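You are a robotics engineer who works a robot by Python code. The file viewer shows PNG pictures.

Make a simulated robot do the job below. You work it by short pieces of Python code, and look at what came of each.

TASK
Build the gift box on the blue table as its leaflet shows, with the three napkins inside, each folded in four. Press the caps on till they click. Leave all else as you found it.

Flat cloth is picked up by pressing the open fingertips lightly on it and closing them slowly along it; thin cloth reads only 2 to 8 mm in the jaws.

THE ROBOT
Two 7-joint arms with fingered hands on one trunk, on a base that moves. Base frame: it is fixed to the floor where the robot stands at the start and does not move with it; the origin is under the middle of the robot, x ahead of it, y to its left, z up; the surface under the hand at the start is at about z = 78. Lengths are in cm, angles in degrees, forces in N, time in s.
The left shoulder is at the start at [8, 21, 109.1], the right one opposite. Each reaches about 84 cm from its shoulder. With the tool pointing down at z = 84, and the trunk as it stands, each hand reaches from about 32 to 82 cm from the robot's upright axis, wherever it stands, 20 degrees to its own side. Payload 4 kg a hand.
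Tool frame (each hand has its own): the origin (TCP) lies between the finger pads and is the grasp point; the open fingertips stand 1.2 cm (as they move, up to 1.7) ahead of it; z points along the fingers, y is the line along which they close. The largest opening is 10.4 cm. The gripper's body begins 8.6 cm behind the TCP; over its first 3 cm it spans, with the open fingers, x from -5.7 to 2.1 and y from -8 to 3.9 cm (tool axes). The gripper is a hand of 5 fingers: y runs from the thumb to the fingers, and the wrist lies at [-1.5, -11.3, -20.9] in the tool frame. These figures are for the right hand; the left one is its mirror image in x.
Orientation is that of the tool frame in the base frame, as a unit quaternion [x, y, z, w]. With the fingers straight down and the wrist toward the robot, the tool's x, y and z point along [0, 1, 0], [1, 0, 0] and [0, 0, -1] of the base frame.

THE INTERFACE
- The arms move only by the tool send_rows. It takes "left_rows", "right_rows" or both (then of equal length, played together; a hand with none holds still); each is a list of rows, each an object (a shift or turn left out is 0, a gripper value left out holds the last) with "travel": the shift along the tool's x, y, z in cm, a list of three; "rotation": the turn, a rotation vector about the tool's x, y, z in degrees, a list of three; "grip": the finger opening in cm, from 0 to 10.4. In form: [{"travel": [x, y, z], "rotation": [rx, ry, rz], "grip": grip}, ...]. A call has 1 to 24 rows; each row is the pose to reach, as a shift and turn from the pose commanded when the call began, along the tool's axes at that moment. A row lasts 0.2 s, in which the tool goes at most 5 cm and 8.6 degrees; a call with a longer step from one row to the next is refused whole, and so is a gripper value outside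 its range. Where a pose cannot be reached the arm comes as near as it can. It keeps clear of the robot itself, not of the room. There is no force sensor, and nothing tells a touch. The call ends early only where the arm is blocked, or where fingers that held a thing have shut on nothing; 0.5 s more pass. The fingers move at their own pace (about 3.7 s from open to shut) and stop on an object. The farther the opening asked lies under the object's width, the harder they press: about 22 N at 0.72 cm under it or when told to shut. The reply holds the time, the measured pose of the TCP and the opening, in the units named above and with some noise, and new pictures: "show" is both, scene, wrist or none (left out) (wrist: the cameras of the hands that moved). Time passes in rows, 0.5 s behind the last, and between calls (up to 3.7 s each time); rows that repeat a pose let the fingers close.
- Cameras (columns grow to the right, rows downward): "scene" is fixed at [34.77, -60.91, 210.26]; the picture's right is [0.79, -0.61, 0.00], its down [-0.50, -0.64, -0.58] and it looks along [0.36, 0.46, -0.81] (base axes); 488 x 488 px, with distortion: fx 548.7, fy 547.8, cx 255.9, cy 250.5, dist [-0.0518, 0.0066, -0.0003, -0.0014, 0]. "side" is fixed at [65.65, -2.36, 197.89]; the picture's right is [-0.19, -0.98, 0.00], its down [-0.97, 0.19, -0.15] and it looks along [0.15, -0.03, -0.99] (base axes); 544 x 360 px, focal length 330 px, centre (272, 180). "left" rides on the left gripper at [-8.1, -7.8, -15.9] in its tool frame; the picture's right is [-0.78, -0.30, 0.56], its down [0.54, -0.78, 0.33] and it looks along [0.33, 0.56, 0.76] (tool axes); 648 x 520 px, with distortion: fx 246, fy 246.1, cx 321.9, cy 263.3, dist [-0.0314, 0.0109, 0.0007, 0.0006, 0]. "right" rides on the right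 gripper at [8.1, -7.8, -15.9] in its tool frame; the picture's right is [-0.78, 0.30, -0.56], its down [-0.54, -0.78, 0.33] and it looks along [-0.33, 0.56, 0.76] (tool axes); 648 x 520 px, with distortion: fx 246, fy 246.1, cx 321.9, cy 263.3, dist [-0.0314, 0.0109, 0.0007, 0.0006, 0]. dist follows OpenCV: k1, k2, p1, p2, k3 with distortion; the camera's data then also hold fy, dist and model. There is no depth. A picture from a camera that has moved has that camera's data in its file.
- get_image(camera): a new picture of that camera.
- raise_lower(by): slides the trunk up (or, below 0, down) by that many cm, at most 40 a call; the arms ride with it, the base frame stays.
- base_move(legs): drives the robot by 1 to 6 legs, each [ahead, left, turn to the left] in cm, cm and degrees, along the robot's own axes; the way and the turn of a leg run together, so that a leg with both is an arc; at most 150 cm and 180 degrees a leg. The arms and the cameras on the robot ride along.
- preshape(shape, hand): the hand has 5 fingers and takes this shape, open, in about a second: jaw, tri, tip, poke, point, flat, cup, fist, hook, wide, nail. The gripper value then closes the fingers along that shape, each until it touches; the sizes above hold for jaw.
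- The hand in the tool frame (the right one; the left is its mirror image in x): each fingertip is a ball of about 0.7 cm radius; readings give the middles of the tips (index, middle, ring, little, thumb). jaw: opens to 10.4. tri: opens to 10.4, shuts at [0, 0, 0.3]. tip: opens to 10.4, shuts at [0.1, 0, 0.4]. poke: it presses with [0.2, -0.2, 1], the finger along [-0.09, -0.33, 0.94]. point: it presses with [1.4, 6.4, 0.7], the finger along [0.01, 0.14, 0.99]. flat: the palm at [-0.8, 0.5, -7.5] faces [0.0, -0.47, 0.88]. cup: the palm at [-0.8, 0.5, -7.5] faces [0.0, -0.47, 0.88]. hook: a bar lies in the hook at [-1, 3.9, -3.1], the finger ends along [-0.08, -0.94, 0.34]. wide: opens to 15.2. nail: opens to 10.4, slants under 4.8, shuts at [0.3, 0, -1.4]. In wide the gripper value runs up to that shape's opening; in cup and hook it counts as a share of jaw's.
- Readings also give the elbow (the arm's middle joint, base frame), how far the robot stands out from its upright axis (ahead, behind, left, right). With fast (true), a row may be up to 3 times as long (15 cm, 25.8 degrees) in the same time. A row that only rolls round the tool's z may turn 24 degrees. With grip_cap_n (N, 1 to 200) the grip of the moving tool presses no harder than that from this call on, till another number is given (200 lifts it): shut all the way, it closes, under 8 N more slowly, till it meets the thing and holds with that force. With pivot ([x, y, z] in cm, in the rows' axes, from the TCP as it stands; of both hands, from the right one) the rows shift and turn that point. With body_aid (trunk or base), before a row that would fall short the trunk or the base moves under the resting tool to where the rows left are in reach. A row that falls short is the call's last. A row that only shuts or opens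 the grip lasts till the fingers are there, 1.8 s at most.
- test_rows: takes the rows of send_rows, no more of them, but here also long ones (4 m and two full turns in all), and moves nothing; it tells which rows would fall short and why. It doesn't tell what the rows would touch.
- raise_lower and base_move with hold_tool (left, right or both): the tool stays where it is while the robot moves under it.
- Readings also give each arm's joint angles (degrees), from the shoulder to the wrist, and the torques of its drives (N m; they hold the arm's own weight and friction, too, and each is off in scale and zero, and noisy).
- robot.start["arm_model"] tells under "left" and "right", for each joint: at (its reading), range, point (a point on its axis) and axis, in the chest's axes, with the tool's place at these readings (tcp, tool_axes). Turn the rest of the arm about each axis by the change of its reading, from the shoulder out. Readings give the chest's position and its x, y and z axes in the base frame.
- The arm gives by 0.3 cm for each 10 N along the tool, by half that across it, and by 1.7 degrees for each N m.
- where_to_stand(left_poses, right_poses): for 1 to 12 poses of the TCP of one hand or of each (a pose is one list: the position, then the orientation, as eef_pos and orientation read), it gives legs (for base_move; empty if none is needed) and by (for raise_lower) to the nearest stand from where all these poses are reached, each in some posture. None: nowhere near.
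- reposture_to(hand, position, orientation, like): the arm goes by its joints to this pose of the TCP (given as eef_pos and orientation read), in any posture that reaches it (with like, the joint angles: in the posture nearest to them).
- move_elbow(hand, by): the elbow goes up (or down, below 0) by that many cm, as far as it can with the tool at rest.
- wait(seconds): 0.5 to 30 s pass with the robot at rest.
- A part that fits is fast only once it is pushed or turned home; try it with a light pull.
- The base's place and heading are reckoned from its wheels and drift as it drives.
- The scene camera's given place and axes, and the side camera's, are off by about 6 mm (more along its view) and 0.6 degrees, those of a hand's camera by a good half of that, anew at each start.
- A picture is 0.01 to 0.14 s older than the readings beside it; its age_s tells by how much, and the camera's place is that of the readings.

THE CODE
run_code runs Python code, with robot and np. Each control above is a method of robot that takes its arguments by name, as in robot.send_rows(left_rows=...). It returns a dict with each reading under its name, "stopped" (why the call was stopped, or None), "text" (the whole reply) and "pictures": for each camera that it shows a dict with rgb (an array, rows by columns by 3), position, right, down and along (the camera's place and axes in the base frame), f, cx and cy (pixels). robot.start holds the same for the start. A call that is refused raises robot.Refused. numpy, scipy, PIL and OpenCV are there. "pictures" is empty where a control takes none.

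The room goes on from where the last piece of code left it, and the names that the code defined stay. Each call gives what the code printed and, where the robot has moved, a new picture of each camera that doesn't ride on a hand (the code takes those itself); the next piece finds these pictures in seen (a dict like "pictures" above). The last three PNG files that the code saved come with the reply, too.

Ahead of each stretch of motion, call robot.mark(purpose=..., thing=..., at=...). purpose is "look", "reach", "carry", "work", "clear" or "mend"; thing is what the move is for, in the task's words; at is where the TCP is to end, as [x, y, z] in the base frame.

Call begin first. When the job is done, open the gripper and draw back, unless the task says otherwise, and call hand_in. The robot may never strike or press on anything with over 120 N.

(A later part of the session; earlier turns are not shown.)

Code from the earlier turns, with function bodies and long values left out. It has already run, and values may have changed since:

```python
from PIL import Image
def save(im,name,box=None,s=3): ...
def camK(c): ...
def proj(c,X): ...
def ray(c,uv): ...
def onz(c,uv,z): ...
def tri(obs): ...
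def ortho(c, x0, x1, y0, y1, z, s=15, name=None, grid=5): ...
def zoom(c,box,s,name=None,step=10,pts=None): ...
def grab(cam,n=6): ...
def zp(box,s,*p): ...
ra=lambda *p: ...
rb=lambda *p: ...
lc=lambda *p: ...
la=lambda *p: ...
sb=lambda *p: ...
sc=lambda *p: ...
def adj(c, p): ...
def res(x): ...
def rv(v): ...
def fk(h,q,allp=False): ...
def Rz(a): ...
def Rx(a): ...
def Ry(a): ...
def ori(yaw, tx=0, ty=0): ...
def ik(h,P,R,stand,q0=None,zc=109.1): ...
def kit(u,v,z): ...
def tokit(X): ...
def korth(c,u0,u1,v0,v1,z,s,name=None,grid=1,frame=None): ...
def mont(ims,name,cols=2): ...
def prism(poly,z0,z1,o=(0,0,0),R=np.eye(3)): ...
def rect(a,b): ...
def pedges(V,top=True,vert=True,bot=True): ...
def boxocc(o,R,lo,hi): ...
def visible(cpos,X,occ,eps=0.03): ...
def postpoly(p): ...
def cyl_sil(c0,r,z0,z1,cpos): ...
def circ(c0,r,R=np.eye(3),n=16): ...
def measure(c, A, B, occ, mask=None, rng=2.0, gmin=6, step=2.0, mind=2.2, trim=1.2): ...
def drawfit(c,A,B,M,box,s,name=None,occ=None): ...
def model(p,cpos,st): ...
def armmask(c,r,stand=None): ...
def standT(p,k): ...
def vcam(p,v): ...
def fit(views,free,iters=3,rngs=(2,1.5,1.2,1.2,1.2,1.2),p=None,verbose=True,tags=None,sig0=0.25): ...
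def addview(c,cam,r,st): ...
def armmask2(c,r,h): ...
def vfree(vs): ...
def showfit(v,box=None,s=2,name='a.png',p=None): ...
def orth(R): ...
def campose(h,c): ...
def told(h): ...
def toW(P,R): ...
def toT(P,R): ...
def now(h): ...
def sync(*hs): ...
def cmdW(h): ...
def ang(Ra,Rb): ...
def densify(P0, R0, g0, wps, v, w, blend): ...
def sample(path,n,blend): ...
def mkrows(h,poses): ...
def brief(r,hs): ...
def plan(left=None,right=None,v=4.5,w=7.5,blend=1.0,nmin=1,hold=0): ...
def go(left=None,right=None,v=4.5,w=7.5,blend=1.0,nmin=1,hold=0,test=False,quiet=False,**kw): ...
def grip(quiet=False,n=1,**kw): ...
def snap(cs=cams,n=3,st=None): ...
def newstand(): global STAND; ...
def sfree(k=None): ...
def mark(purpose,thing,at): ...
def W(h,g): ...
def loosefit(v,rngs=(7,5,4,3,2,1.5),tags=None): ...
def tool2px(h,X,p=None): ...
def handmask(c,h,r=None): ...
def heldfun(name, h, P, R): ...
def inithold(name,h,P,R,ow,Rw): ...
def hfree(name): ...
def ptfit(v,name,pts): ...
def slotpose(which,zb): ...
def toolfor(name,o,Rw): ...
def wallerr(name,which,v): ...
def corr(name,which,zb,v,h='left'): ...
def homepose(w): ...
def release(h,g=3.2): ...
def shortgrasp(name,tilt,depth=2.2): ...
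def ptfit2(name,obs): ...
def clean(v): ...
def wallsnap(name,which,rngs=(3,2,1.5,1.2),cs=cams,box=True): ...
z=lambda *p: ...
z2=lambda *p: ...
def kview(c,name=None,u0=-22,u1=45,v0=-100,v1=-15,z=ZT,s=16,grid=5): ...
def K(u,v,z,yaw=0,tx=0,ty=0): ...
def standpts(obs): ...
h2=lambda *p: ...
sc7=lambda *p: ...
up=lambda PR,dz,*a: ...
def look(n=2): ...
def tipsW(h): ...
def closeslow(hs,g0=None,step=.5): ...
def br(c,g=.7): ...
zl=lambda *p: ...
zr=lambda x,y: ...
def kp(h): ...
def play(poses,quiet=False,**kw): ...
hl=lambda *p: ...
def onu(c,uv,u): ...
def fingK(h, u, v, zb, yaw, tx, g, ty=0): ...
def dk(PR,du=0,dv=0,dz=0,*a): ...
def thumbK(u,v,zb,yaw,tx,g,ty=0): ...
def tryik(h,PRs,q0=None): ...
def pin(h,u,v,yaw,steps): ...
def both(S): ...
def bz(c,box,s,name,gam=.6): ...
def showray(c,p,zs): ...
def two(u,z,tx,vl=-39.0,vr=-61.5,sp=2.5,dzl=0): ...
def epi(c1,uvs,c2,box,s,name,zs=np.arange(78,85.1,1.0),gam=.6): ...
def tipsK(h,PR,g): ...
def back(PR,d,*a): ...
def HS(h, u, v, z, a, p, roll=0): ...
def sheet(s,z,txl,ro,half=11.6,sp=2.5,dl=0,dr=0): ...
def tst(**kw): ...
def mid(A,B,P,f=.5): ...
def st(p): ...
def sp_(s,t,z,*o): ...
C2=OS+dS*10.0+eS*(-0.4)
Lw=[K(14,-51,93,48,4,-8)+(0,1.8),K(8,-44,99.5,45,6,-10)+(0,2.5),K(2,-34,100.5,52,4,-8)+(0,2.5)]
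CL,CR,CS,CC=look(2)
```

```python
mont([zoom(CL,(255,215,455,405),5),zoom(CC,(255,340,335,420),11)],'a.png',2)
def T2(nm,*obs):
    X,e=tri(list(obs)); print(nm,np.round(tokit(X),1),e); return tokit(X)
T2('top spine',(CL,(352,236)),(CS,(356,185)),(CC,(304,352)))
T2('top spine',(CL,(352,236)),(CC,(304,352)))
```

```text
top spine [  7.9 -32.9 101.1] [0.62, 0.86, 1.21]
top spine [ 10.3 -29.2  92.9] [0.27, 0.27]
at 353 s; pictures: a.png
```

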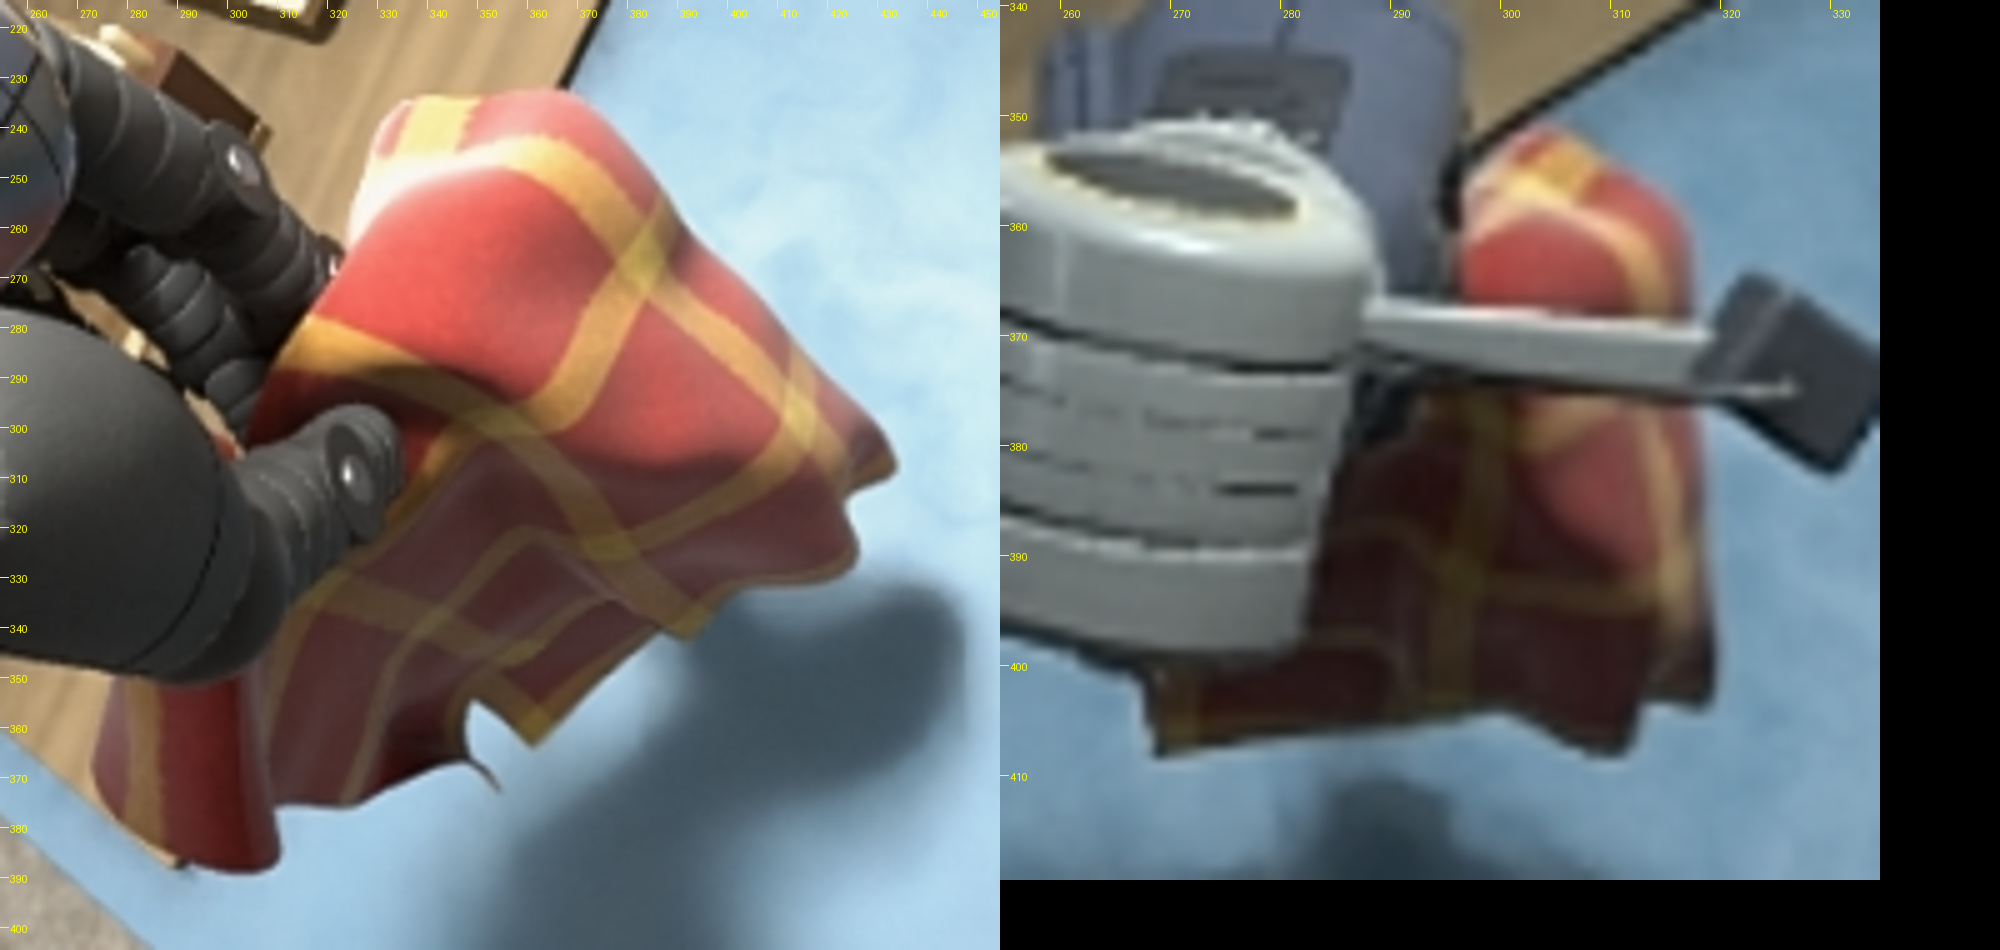

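```python
Lw=[K(0.8,-25,100,62,3,-4)+(0,2.8),K(0.3,-18,98.6,72,2,0)+(0,2.5),K(0.3,-12,95,76,0,0)+(0,2.2),K(0.3,-5,91.3,76,0,0)+(0,2.0),K(0.3,0,89.0,76,0,0)+(0,2.0),K(0.3,4.2,86.6,76,2,0)+(0,1.5),K(0.3,6.8,84.2,76,4,0)+(0,1.2)]
tst(left=Lw)
go(left=Lw)
CL,CR,CS,CC=look(2)
zoom(CL,(200,150,560,450),3.5,'a.png')
mont([zoom(CS,(195,180,335,280),7),zoom(CC,(130,230,290,370),5)],'b.png',2)
```

```text
['23 rows; every row is in reach']
t=359.0 stopped=None
 left: uvz=[ 0.28  6.77 84.14] err=[-0.02 -0.03 -0.06] open=0.85 q=[80, 88, -91, 65, 58, -73, 66]
at 359 s; pictures: scene, side, a.png, b.png
```

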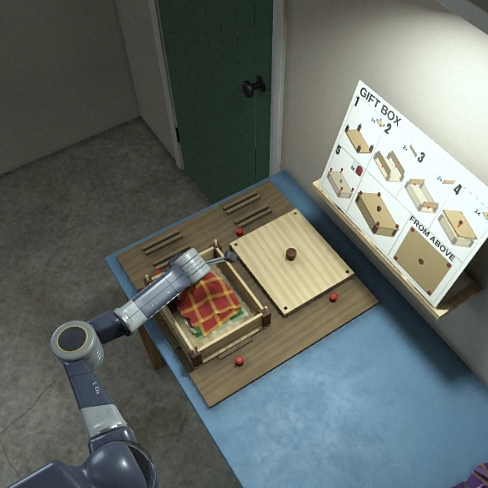

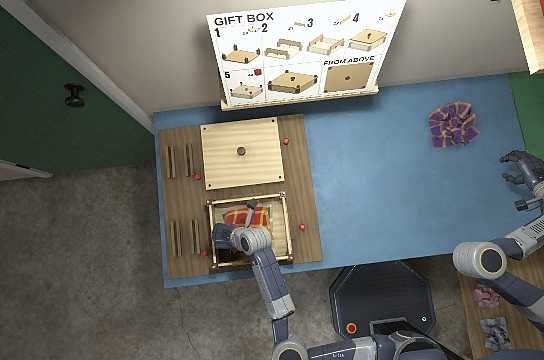

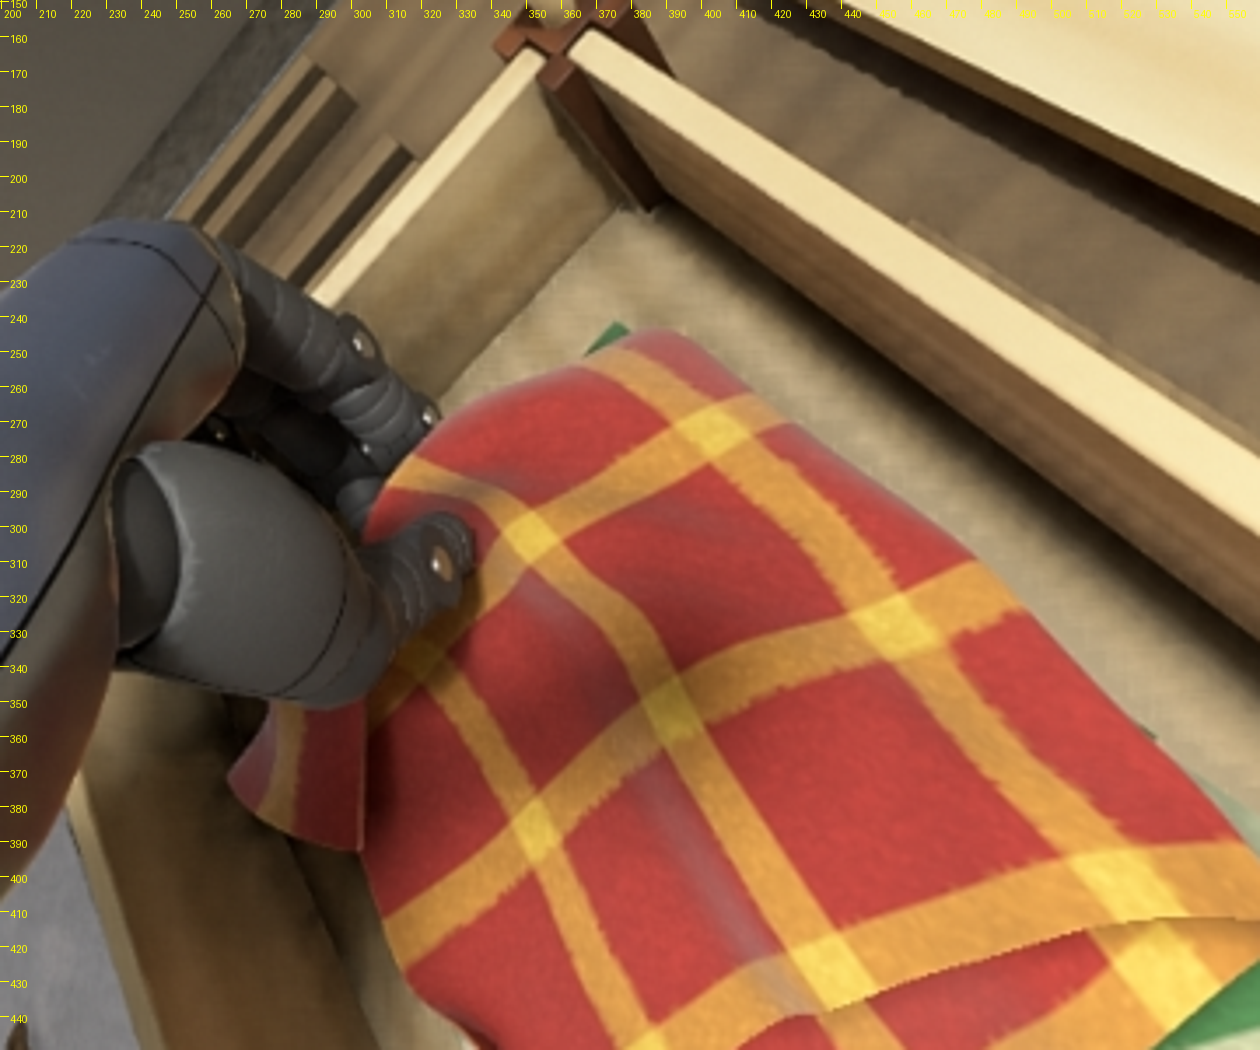

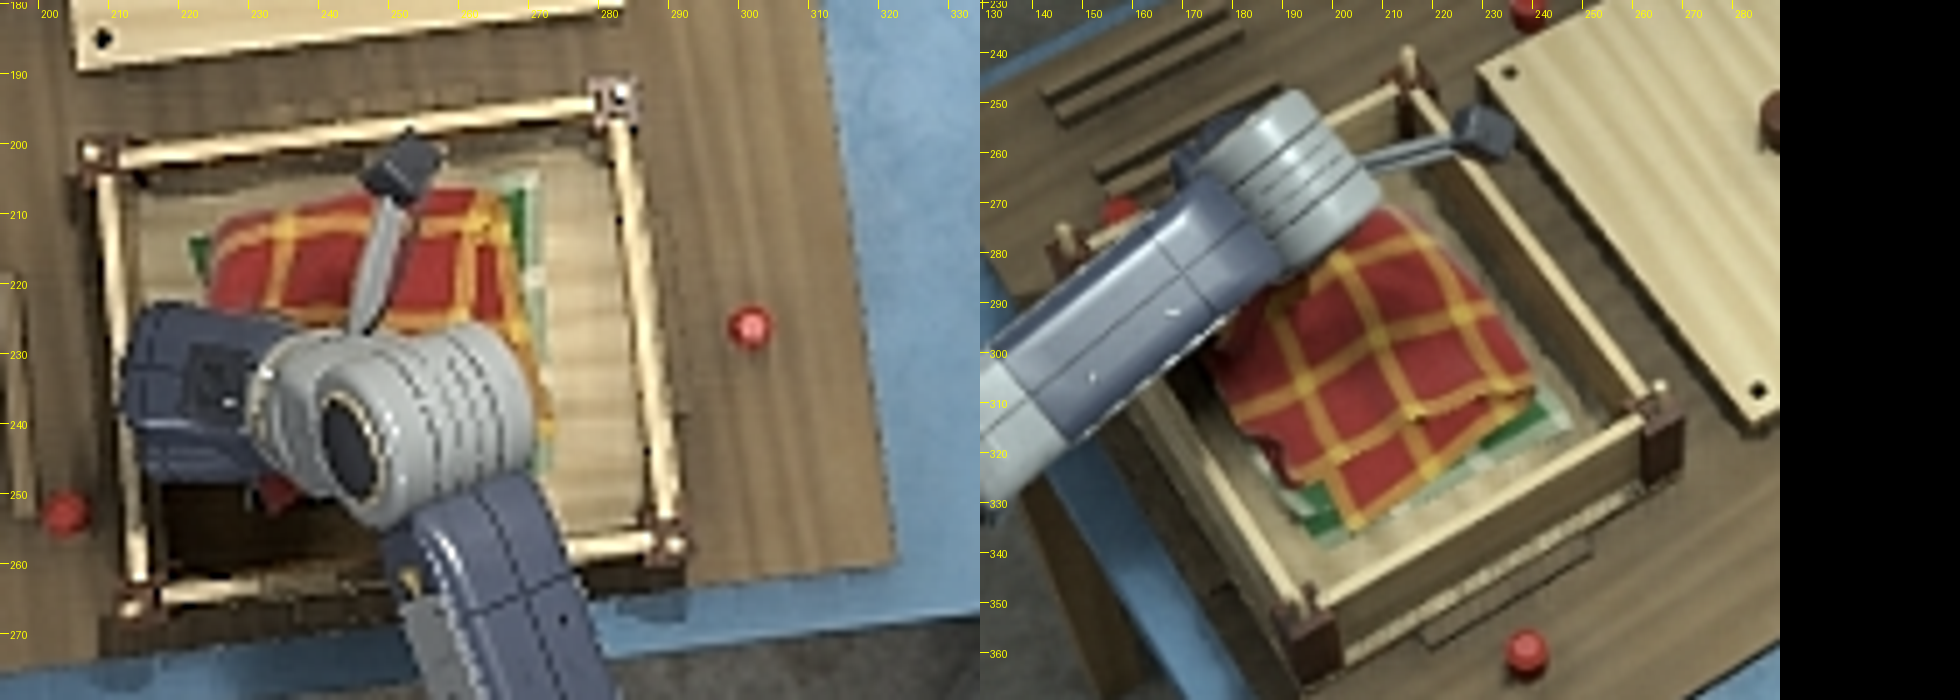

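```python
PR=K(0.3,7.3,83.5,78,7,0)
go(left=[PR+(0,1.0)],quiet=True)
mark('clear','red napkin',kit(3,-20,97))
play({'left':[toT(*PR)+(g,) for g in (1.4,2.4)]},quiet=True)
Lw=[K(0.3,7.0,87.5,78,4,0)+(2.6,1.5),K(0.5,4,94,70,0,0)+(2.8,3.0),K(4,-22,97,25,-8,0)+(3.2,4.0)]
go(left=Lw)
CL,CR,CS,CC=look(2)
mont([zoom(CS,(195,180,335,280),7),zoom(CC,(130,230,290,370),5)],'a.png',2)
Image.fromarray(CL['rgb']).save('b.png'); bz(CR,(160,145,330,280),8,'c.png',.7)
```

```text
t=364.3 stopped=None
 left: uvz=[  3.97 -22.12  96.97] err=[-0.03 -0.12 -0.03] open=3.11 q=[79, 100, -78, 111, 65, -74, 62]
at 364 s; pictures: scene, side, a.png, b.png, c.png
```

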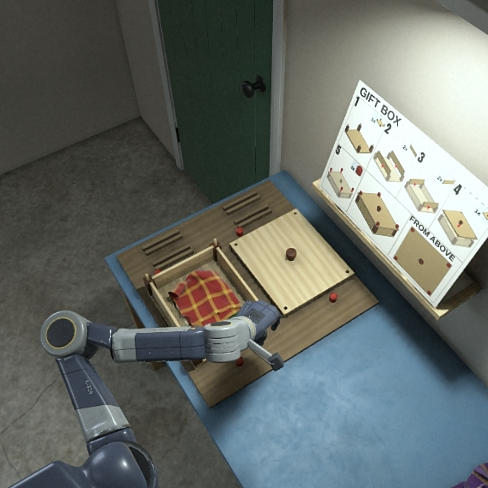

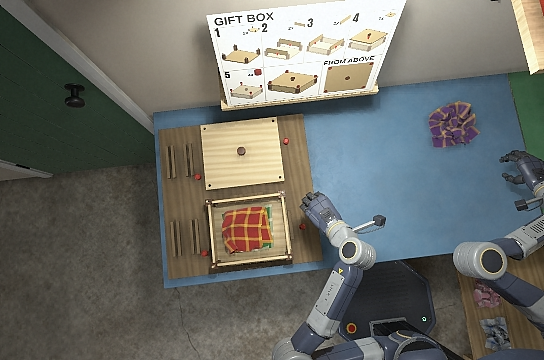

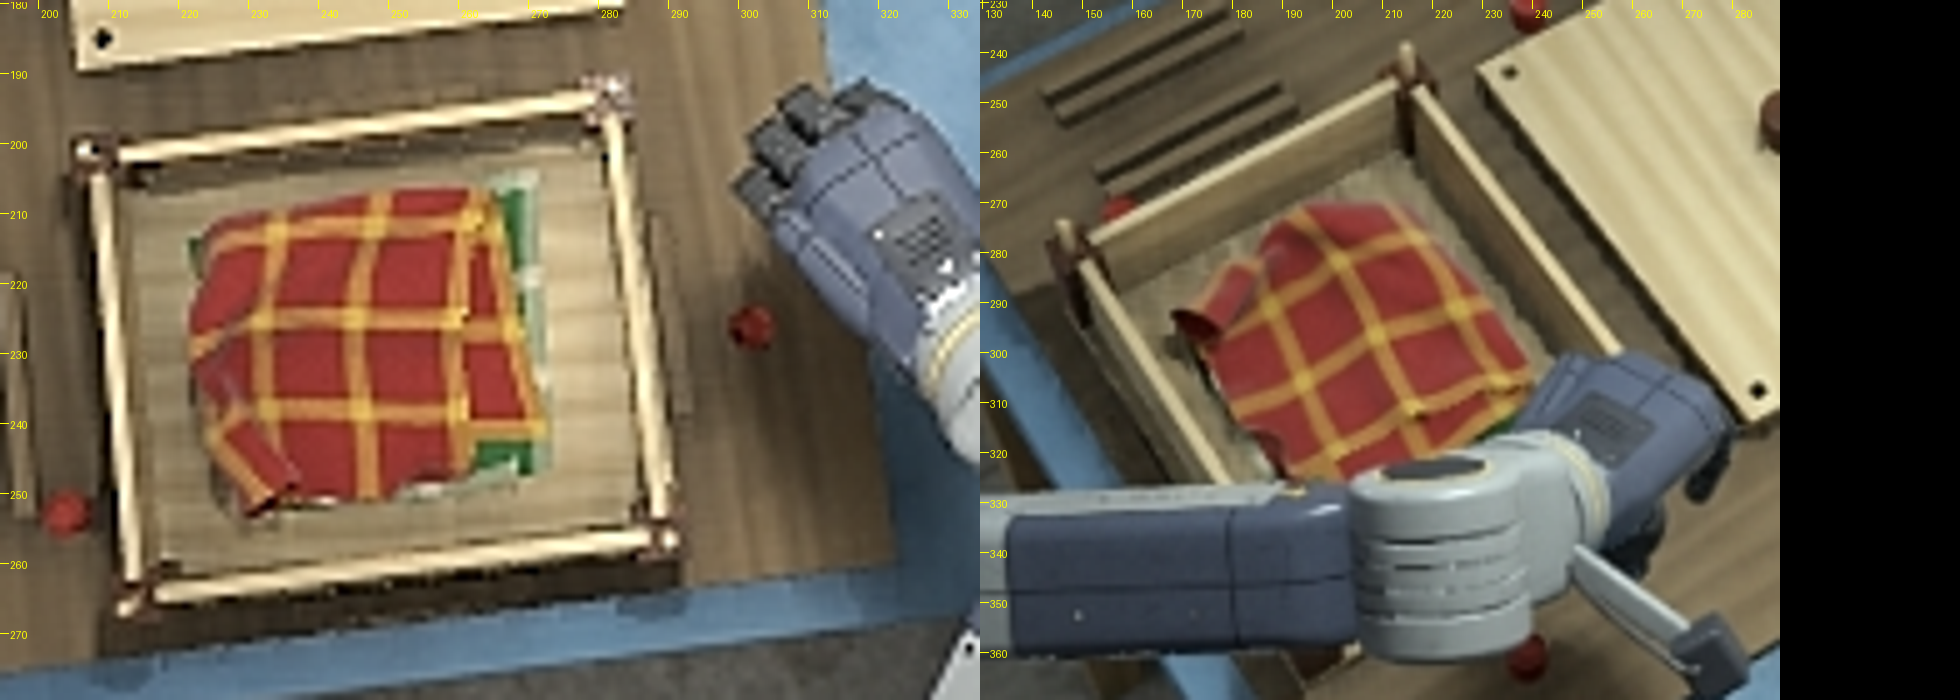

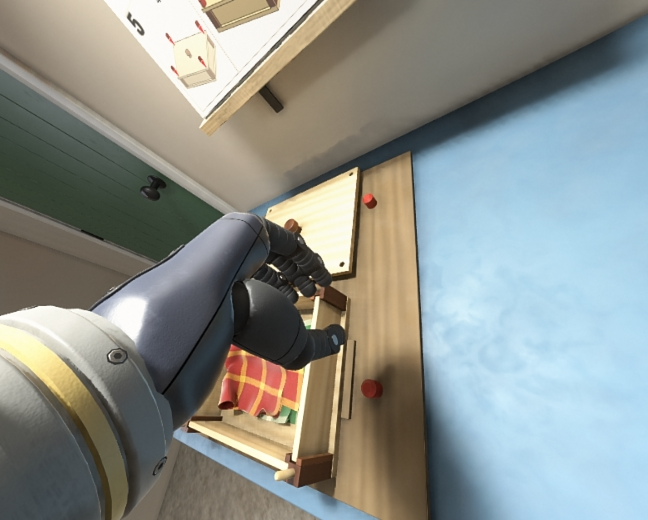

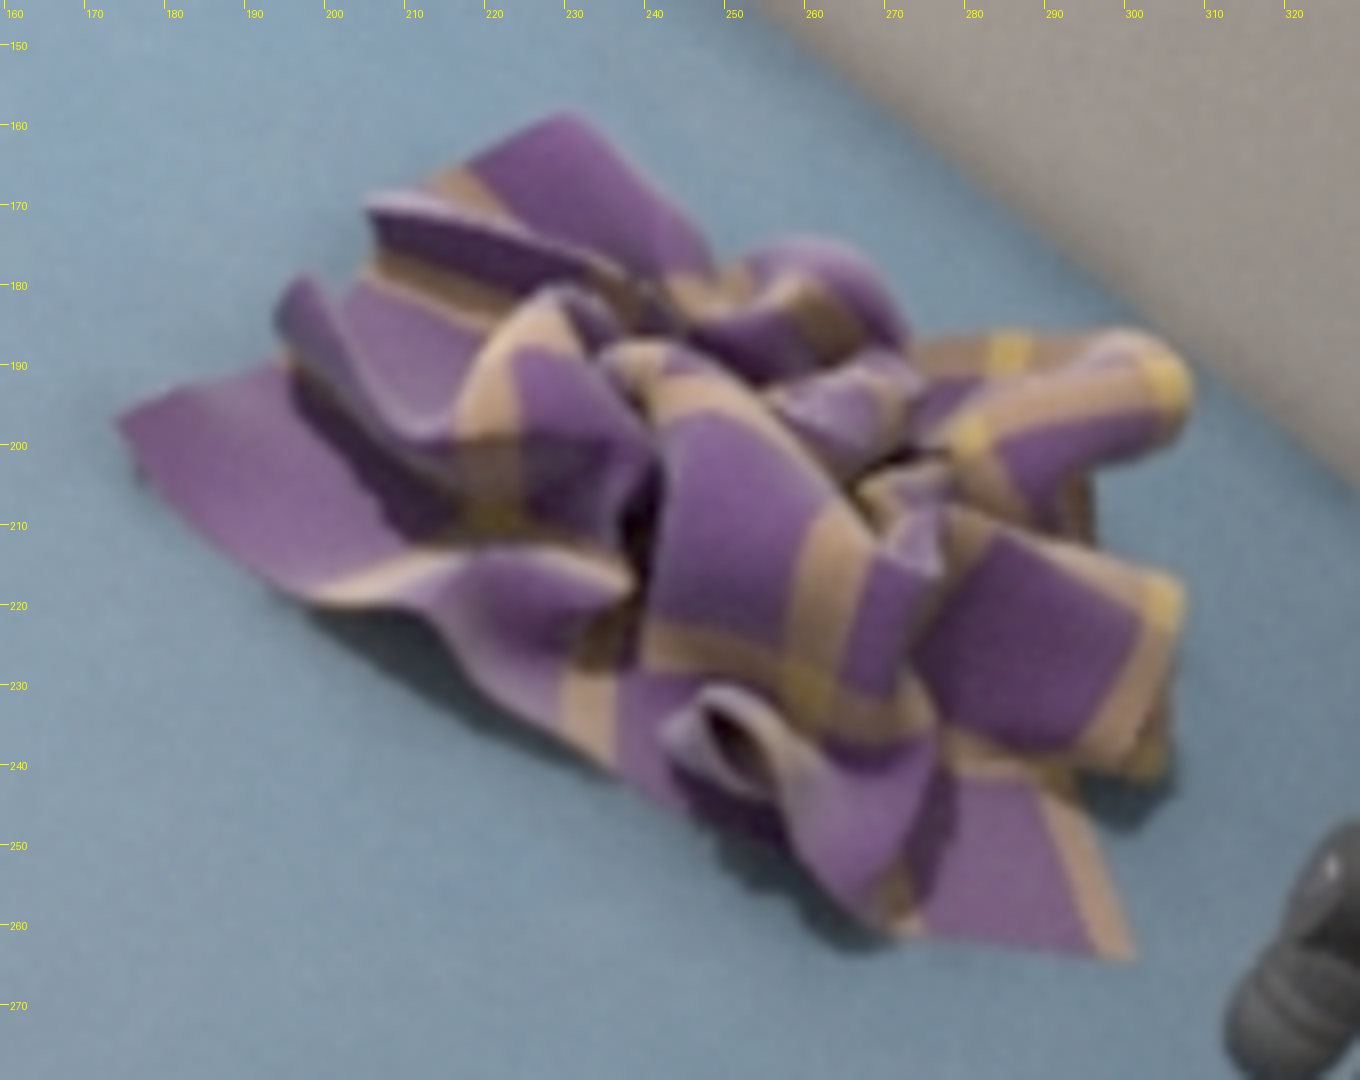

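```python
bz(CL,(205,335,315,435),11,'a.png',.7)
T2('kink',(CL,(219,404)),(CS,(230,253)),(CC,(168,292)))
T2('mid spine',(CS,(221.5,229.5)),(CC,(181,281.5)))
T2('far',(CS,(234.5,212.5)),(CC,(202,282)))
T2('centre',(CS,(246,225)),(CC,(209,296.5)))
```

```text
kink [-7.   7.4 84.5] [0.47, 0.14, 0.36]
mid spine [-0.4 10.6 79.8] [1.6, 1.6]
far [ 4.2  5.3 83.1] [2.15, 2.15]
centre [ 1.5  1.2 82.7] [0.02, 0.02]
at 364 s; pictures: a.png
```

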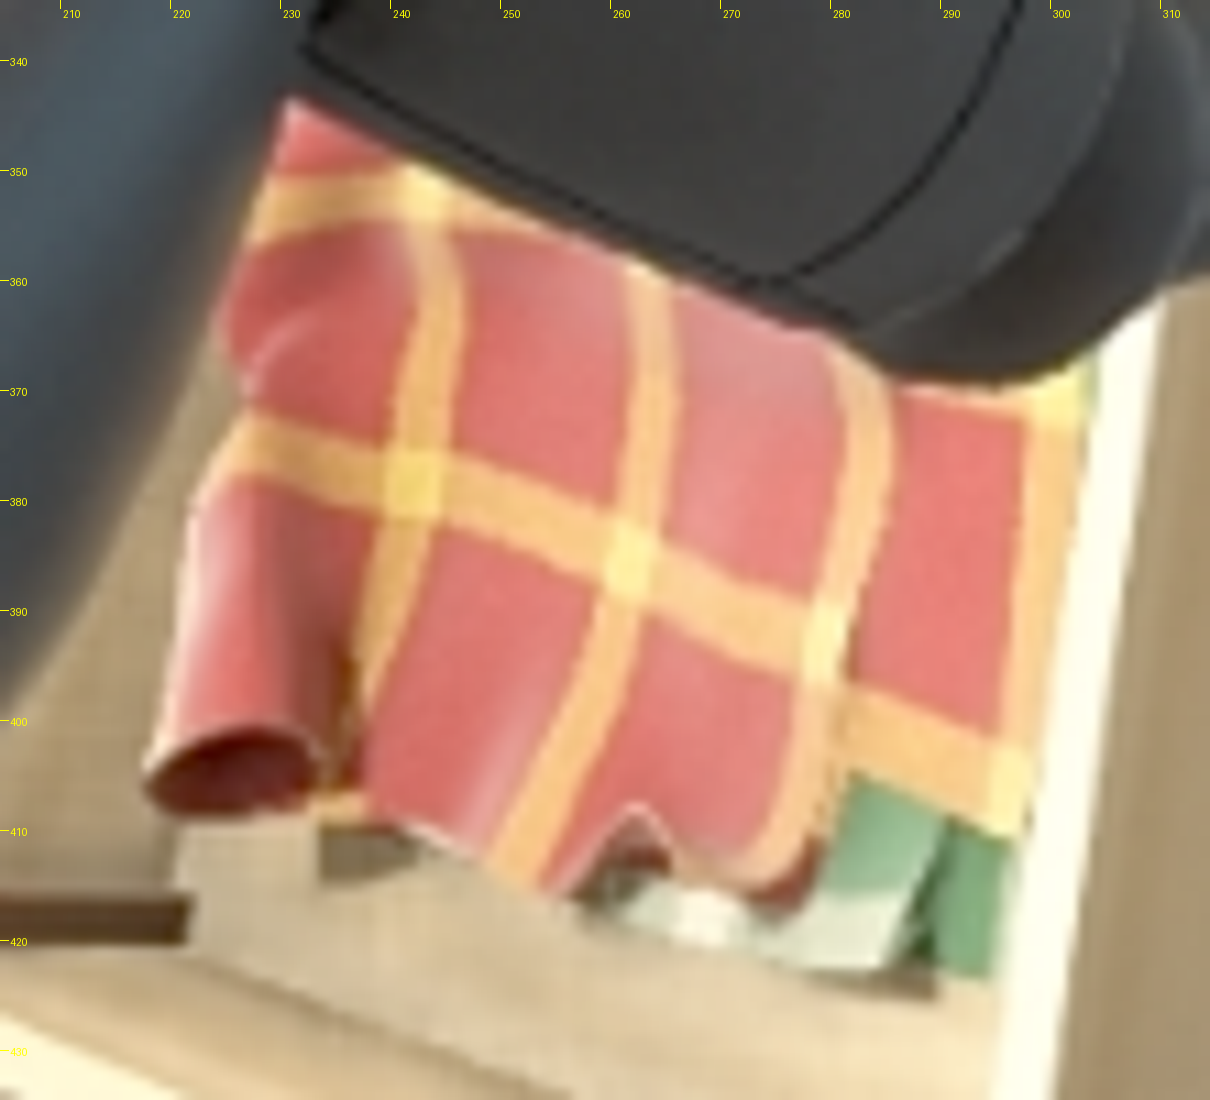

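```python
CS4=look(6)[2]
a=zoom(CS4,(420,92,488,156),15); b=epi(CR,[(305,192),(286,188),(305,221),(230,159),(174,197),(301,264),(248,232)],CS4,(420,92,488,156),15,None,zs=np.arange(78,84.1,1.),gam=.8)
mont([a,b],'a.png',2)
```

```text
at 364 s; pictures: none, as the robot has not moved
```

View /tmp/a.png

```text
The path /tmp/a.png does not exist. Please provide a valid path.
```

```python
a.save('a.png'); b.save('b.png')
```

```text
at 364 s; pictures: a.png, b.png
```

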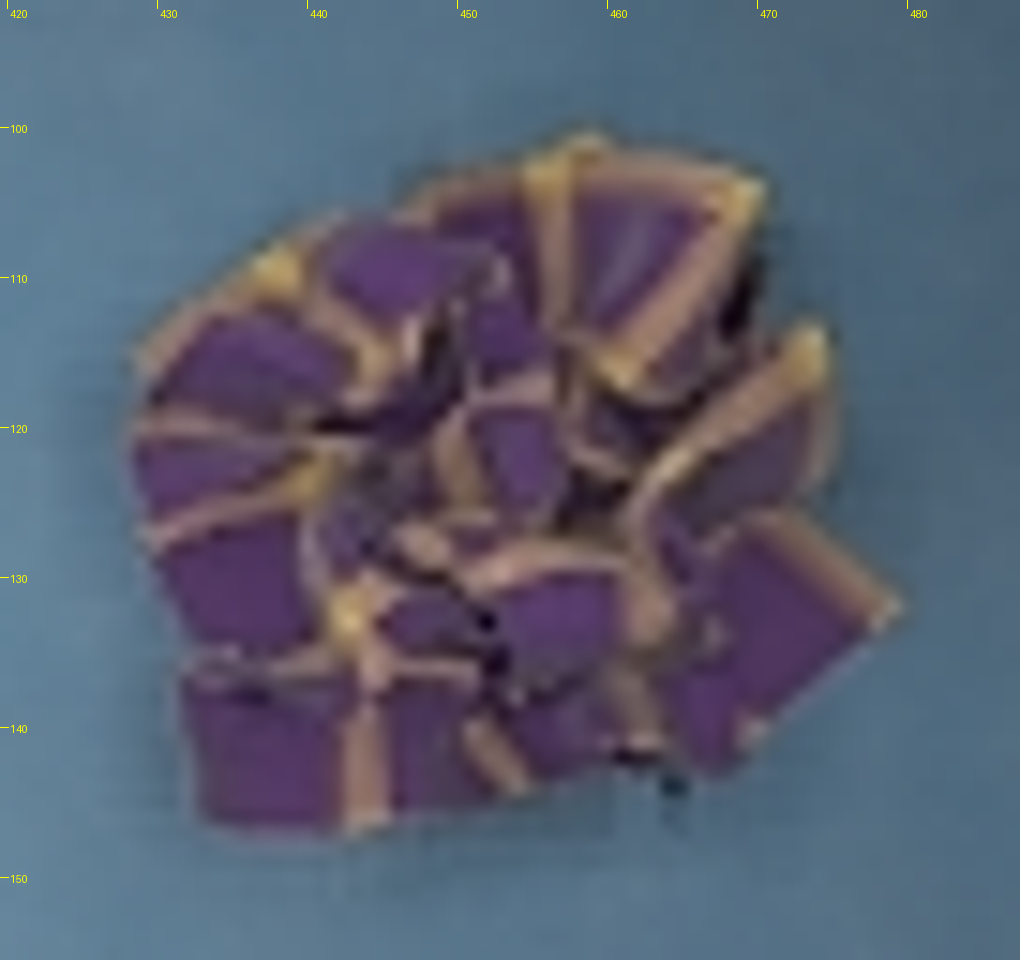

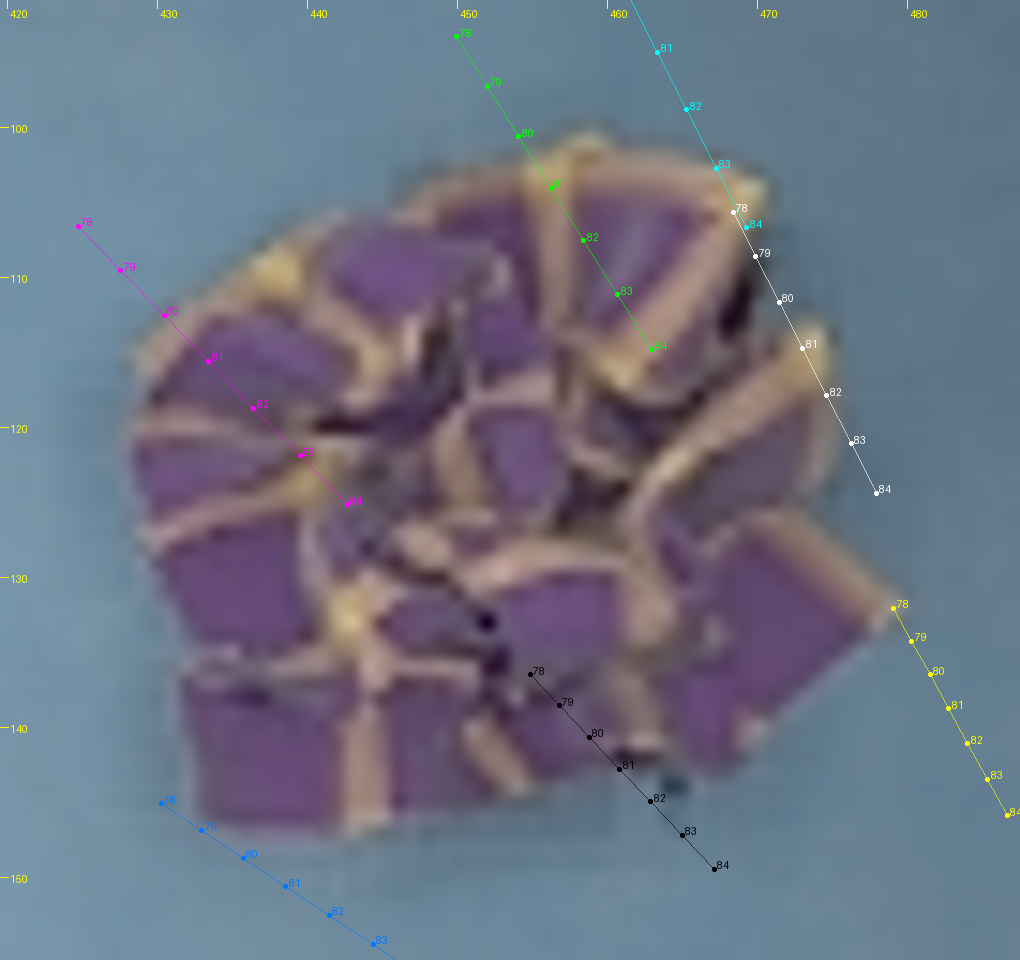

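```python
for nm,uv,z in [('NL',(174,197),79),('NLa',(195,190),78.4),('NLb',(198,219),78.8),('NR',(301,264),78.1),('NRa',(288,242),78.1),('NRb',(274,261),78.1)]:
    print(nm,np.round(tokit(onz(CR,uv,z)),1))
L0=fingK('left',23.7,-71.5,78.0,-35,5,2.5); R0=fingK('right',25.6,-85.6,77.95,35,5,2.5)
print(tipsK('left',L0,2.5)); print(tipsK('right',R0,2.5))
def drag(pl,pr,yl,yr,zb=77.92,sp=2.0,tx=5): return fingK('left',*pl,zb,yl,tx,2.5)+(2.5,sp),fingK('right',*pr,zb,yr,tx,2.5)+(2.5,sp)
Lw=[K(14,-50,92,-20,-5,0)+(2.5,4.5),up(L0,4,2.5,4.0),L0+(2.5,1.2)]; Rw=[mid(cmdW('right'),R0,kit(16,-87,88))+(2.5,4.5),up(R0,4,2.5,4.0),R0+(2.5,1.2)]
tst(left=Lw,right=Rw)
D=[drag((19,-60),(20.5,-83),-28,28),drag((10,-48.5),(11,-75),-15,15),drag((-2,-41),(-2,-67.5),-8,8)]
tst(left=Lw[1:2]+[d[0] for d in D],right=Rw[1:2]+[d[1] for d in D],v=5)
```

```text
NL [ 21.9 -69.9  79. ]
NLa [ 25.8 -70.7  78.4]
NLb [ 21.2 -73.5  78.8]
NR [ 25.6 -88.7  78.1]
NRa [ 28.3 -85.4  78.1]
NRb [ 22.9 -84.5  78.1]
[[ 23.2 -72.2  78.7]
 [ 24.2 -70.8  78.7]
 [ 25.2 -69.5  79.1]
 [ 26.2 -68.4  80.6]
 [ 20.3 -69.4  79.1]]
[[ 25.1 -84.9  78.7]
 [ 26.1 -86.3  78.6]
 [ 27.1 -87.6  79. ]
 [ 28.1 -88.7  80.5]
 [ 22.2 -87.7  79.1]]
['16 rows; every row is in reach']
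['35 rows; every row is in reach']
at 364 s; pictures: scene, side
```

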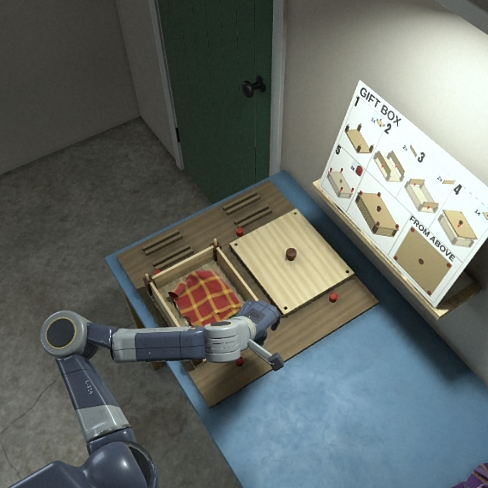

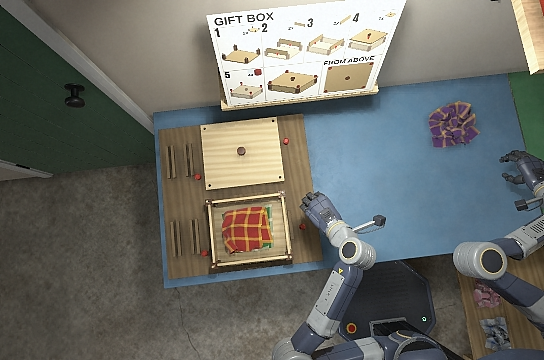

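```python
L0=fingK('left',23.4,-71.8,77.92,-35,5,2.5); R0=fingK('right',25.6,-86.0,77.92,35,5,2.5)
Lw=[K(14,-50,92,-20,-5,0)+(2.5,4.5),up(L0,4,2.5,4.0),L0+(2.5,1.2)]; Rw=[mid(cmdW('right'),R0,kit(16,-87,88))+(2.5,4.5),up(R0,4,2.5,4.0),R0+(2.5,1.2)]
mark('reach','purple napkin, near corners',L0[0])
go(left=Lw,right=Rw)
mark('work','purple napkin, pull it open',kit(10,-48.5,79))
D=[drag((18.5,-60),(20,-83.5),-28,28,77.88),drag((10,-48.8),(11,-75),-15,15,77.88)]
go(left=[d[0] for d in D],right=[d[1] for d in D])
CL,CR,CS,CC=look(2)
mont([Image.fromarray(CL['rgb']),Image.fromarray(CR['rgb'])],'a.png',2)
kview(CS,'b.png',-10,45,-95,-35,s=16);
```

```text
t=368.2 stopped=None
 left: uvz=[ 21.51 -71.04  79.18] err=[-0.17 -0.14 -0.01] open=2.55 q=[-16, 82, -85, 22, 80, -53, 4]
 right: uvz=[ 23.91 -86.9   79.36] err=[ 0.03 -0.    0.17] open=2.52 q=[-4, 83, 92, 36, -57, -73, -74]
t=371.5 stopped=None
 left: uvz=[  7.87 -48.5   79.21] err=[-0.2   0.04  0.06] open=2.55 q=[38, 84, -99, 96, 58, -60, 53]
 right: uvz=[  9.07 -75.2   79.36] err=[0.   0.06 0.21] open=2.48 q=[-49, 84, 99, 95, -52, -68, -70]
at 372 s; pictures: scene, side, a.png, b.png
```

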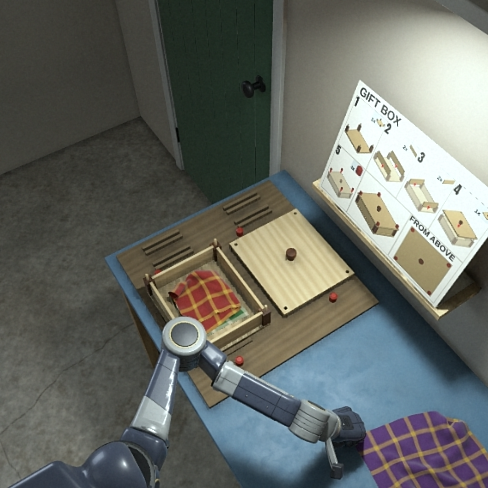

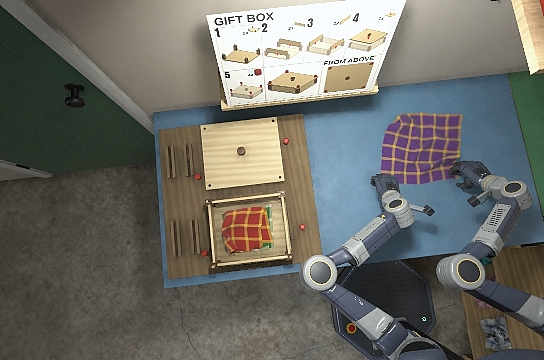

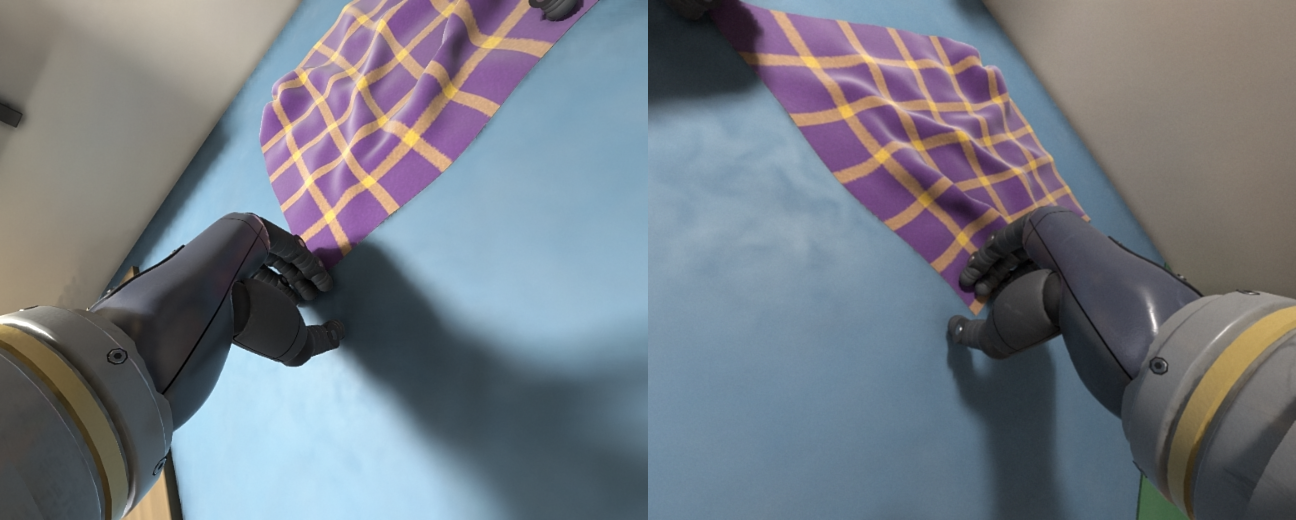

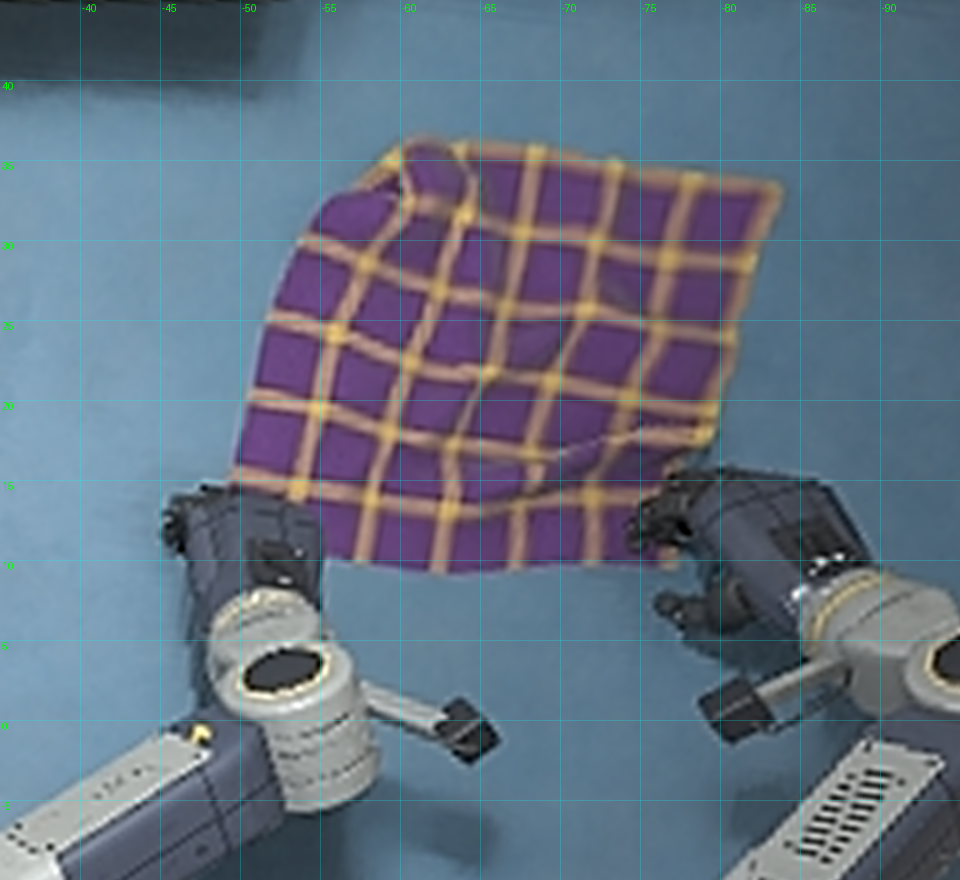

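```python
def drag2(pl,pr,yl,yr,sp=2.0): return fingK('left',*pl,77.76,yl,5,2.5)+(2.5,sp),fingK('right',*pr,77.9,yr,5,2.5)+(2.5,sp)
D=[drag2((8.5,-48.4),(9.2,-74.7),-14,14,1.2),drag2((-3,-46.5),(-3,-72.8),-10,10)]
go(left=[d[0] for d in D],right=[d[1] for d in D])
CL,CR,CS,CC=look(2)
mont([Image.fromarray(CL['rgb']),Image.fromarray(CR['rgb'])],'a.png',2)
kview(CS,'b.png',-15,40,-95,-35,s=16);
```

```text
t=373.7 stopped=None
 left: uvz=[ -5.12 -46.44  79.24] err=[-0.18 -0.03  0.21] open=2.44 q=[50, 82, -104, 125, 44, -72, 74]
 right: uvz=[ -4.96 -72.86  79.39] err=[-0.02  0.03  0.22] open=2.44 q=[-72, 85, 107, 125, -44, -68, -74]
at 374 s; pictures: scene, side, a.png, b.png
```

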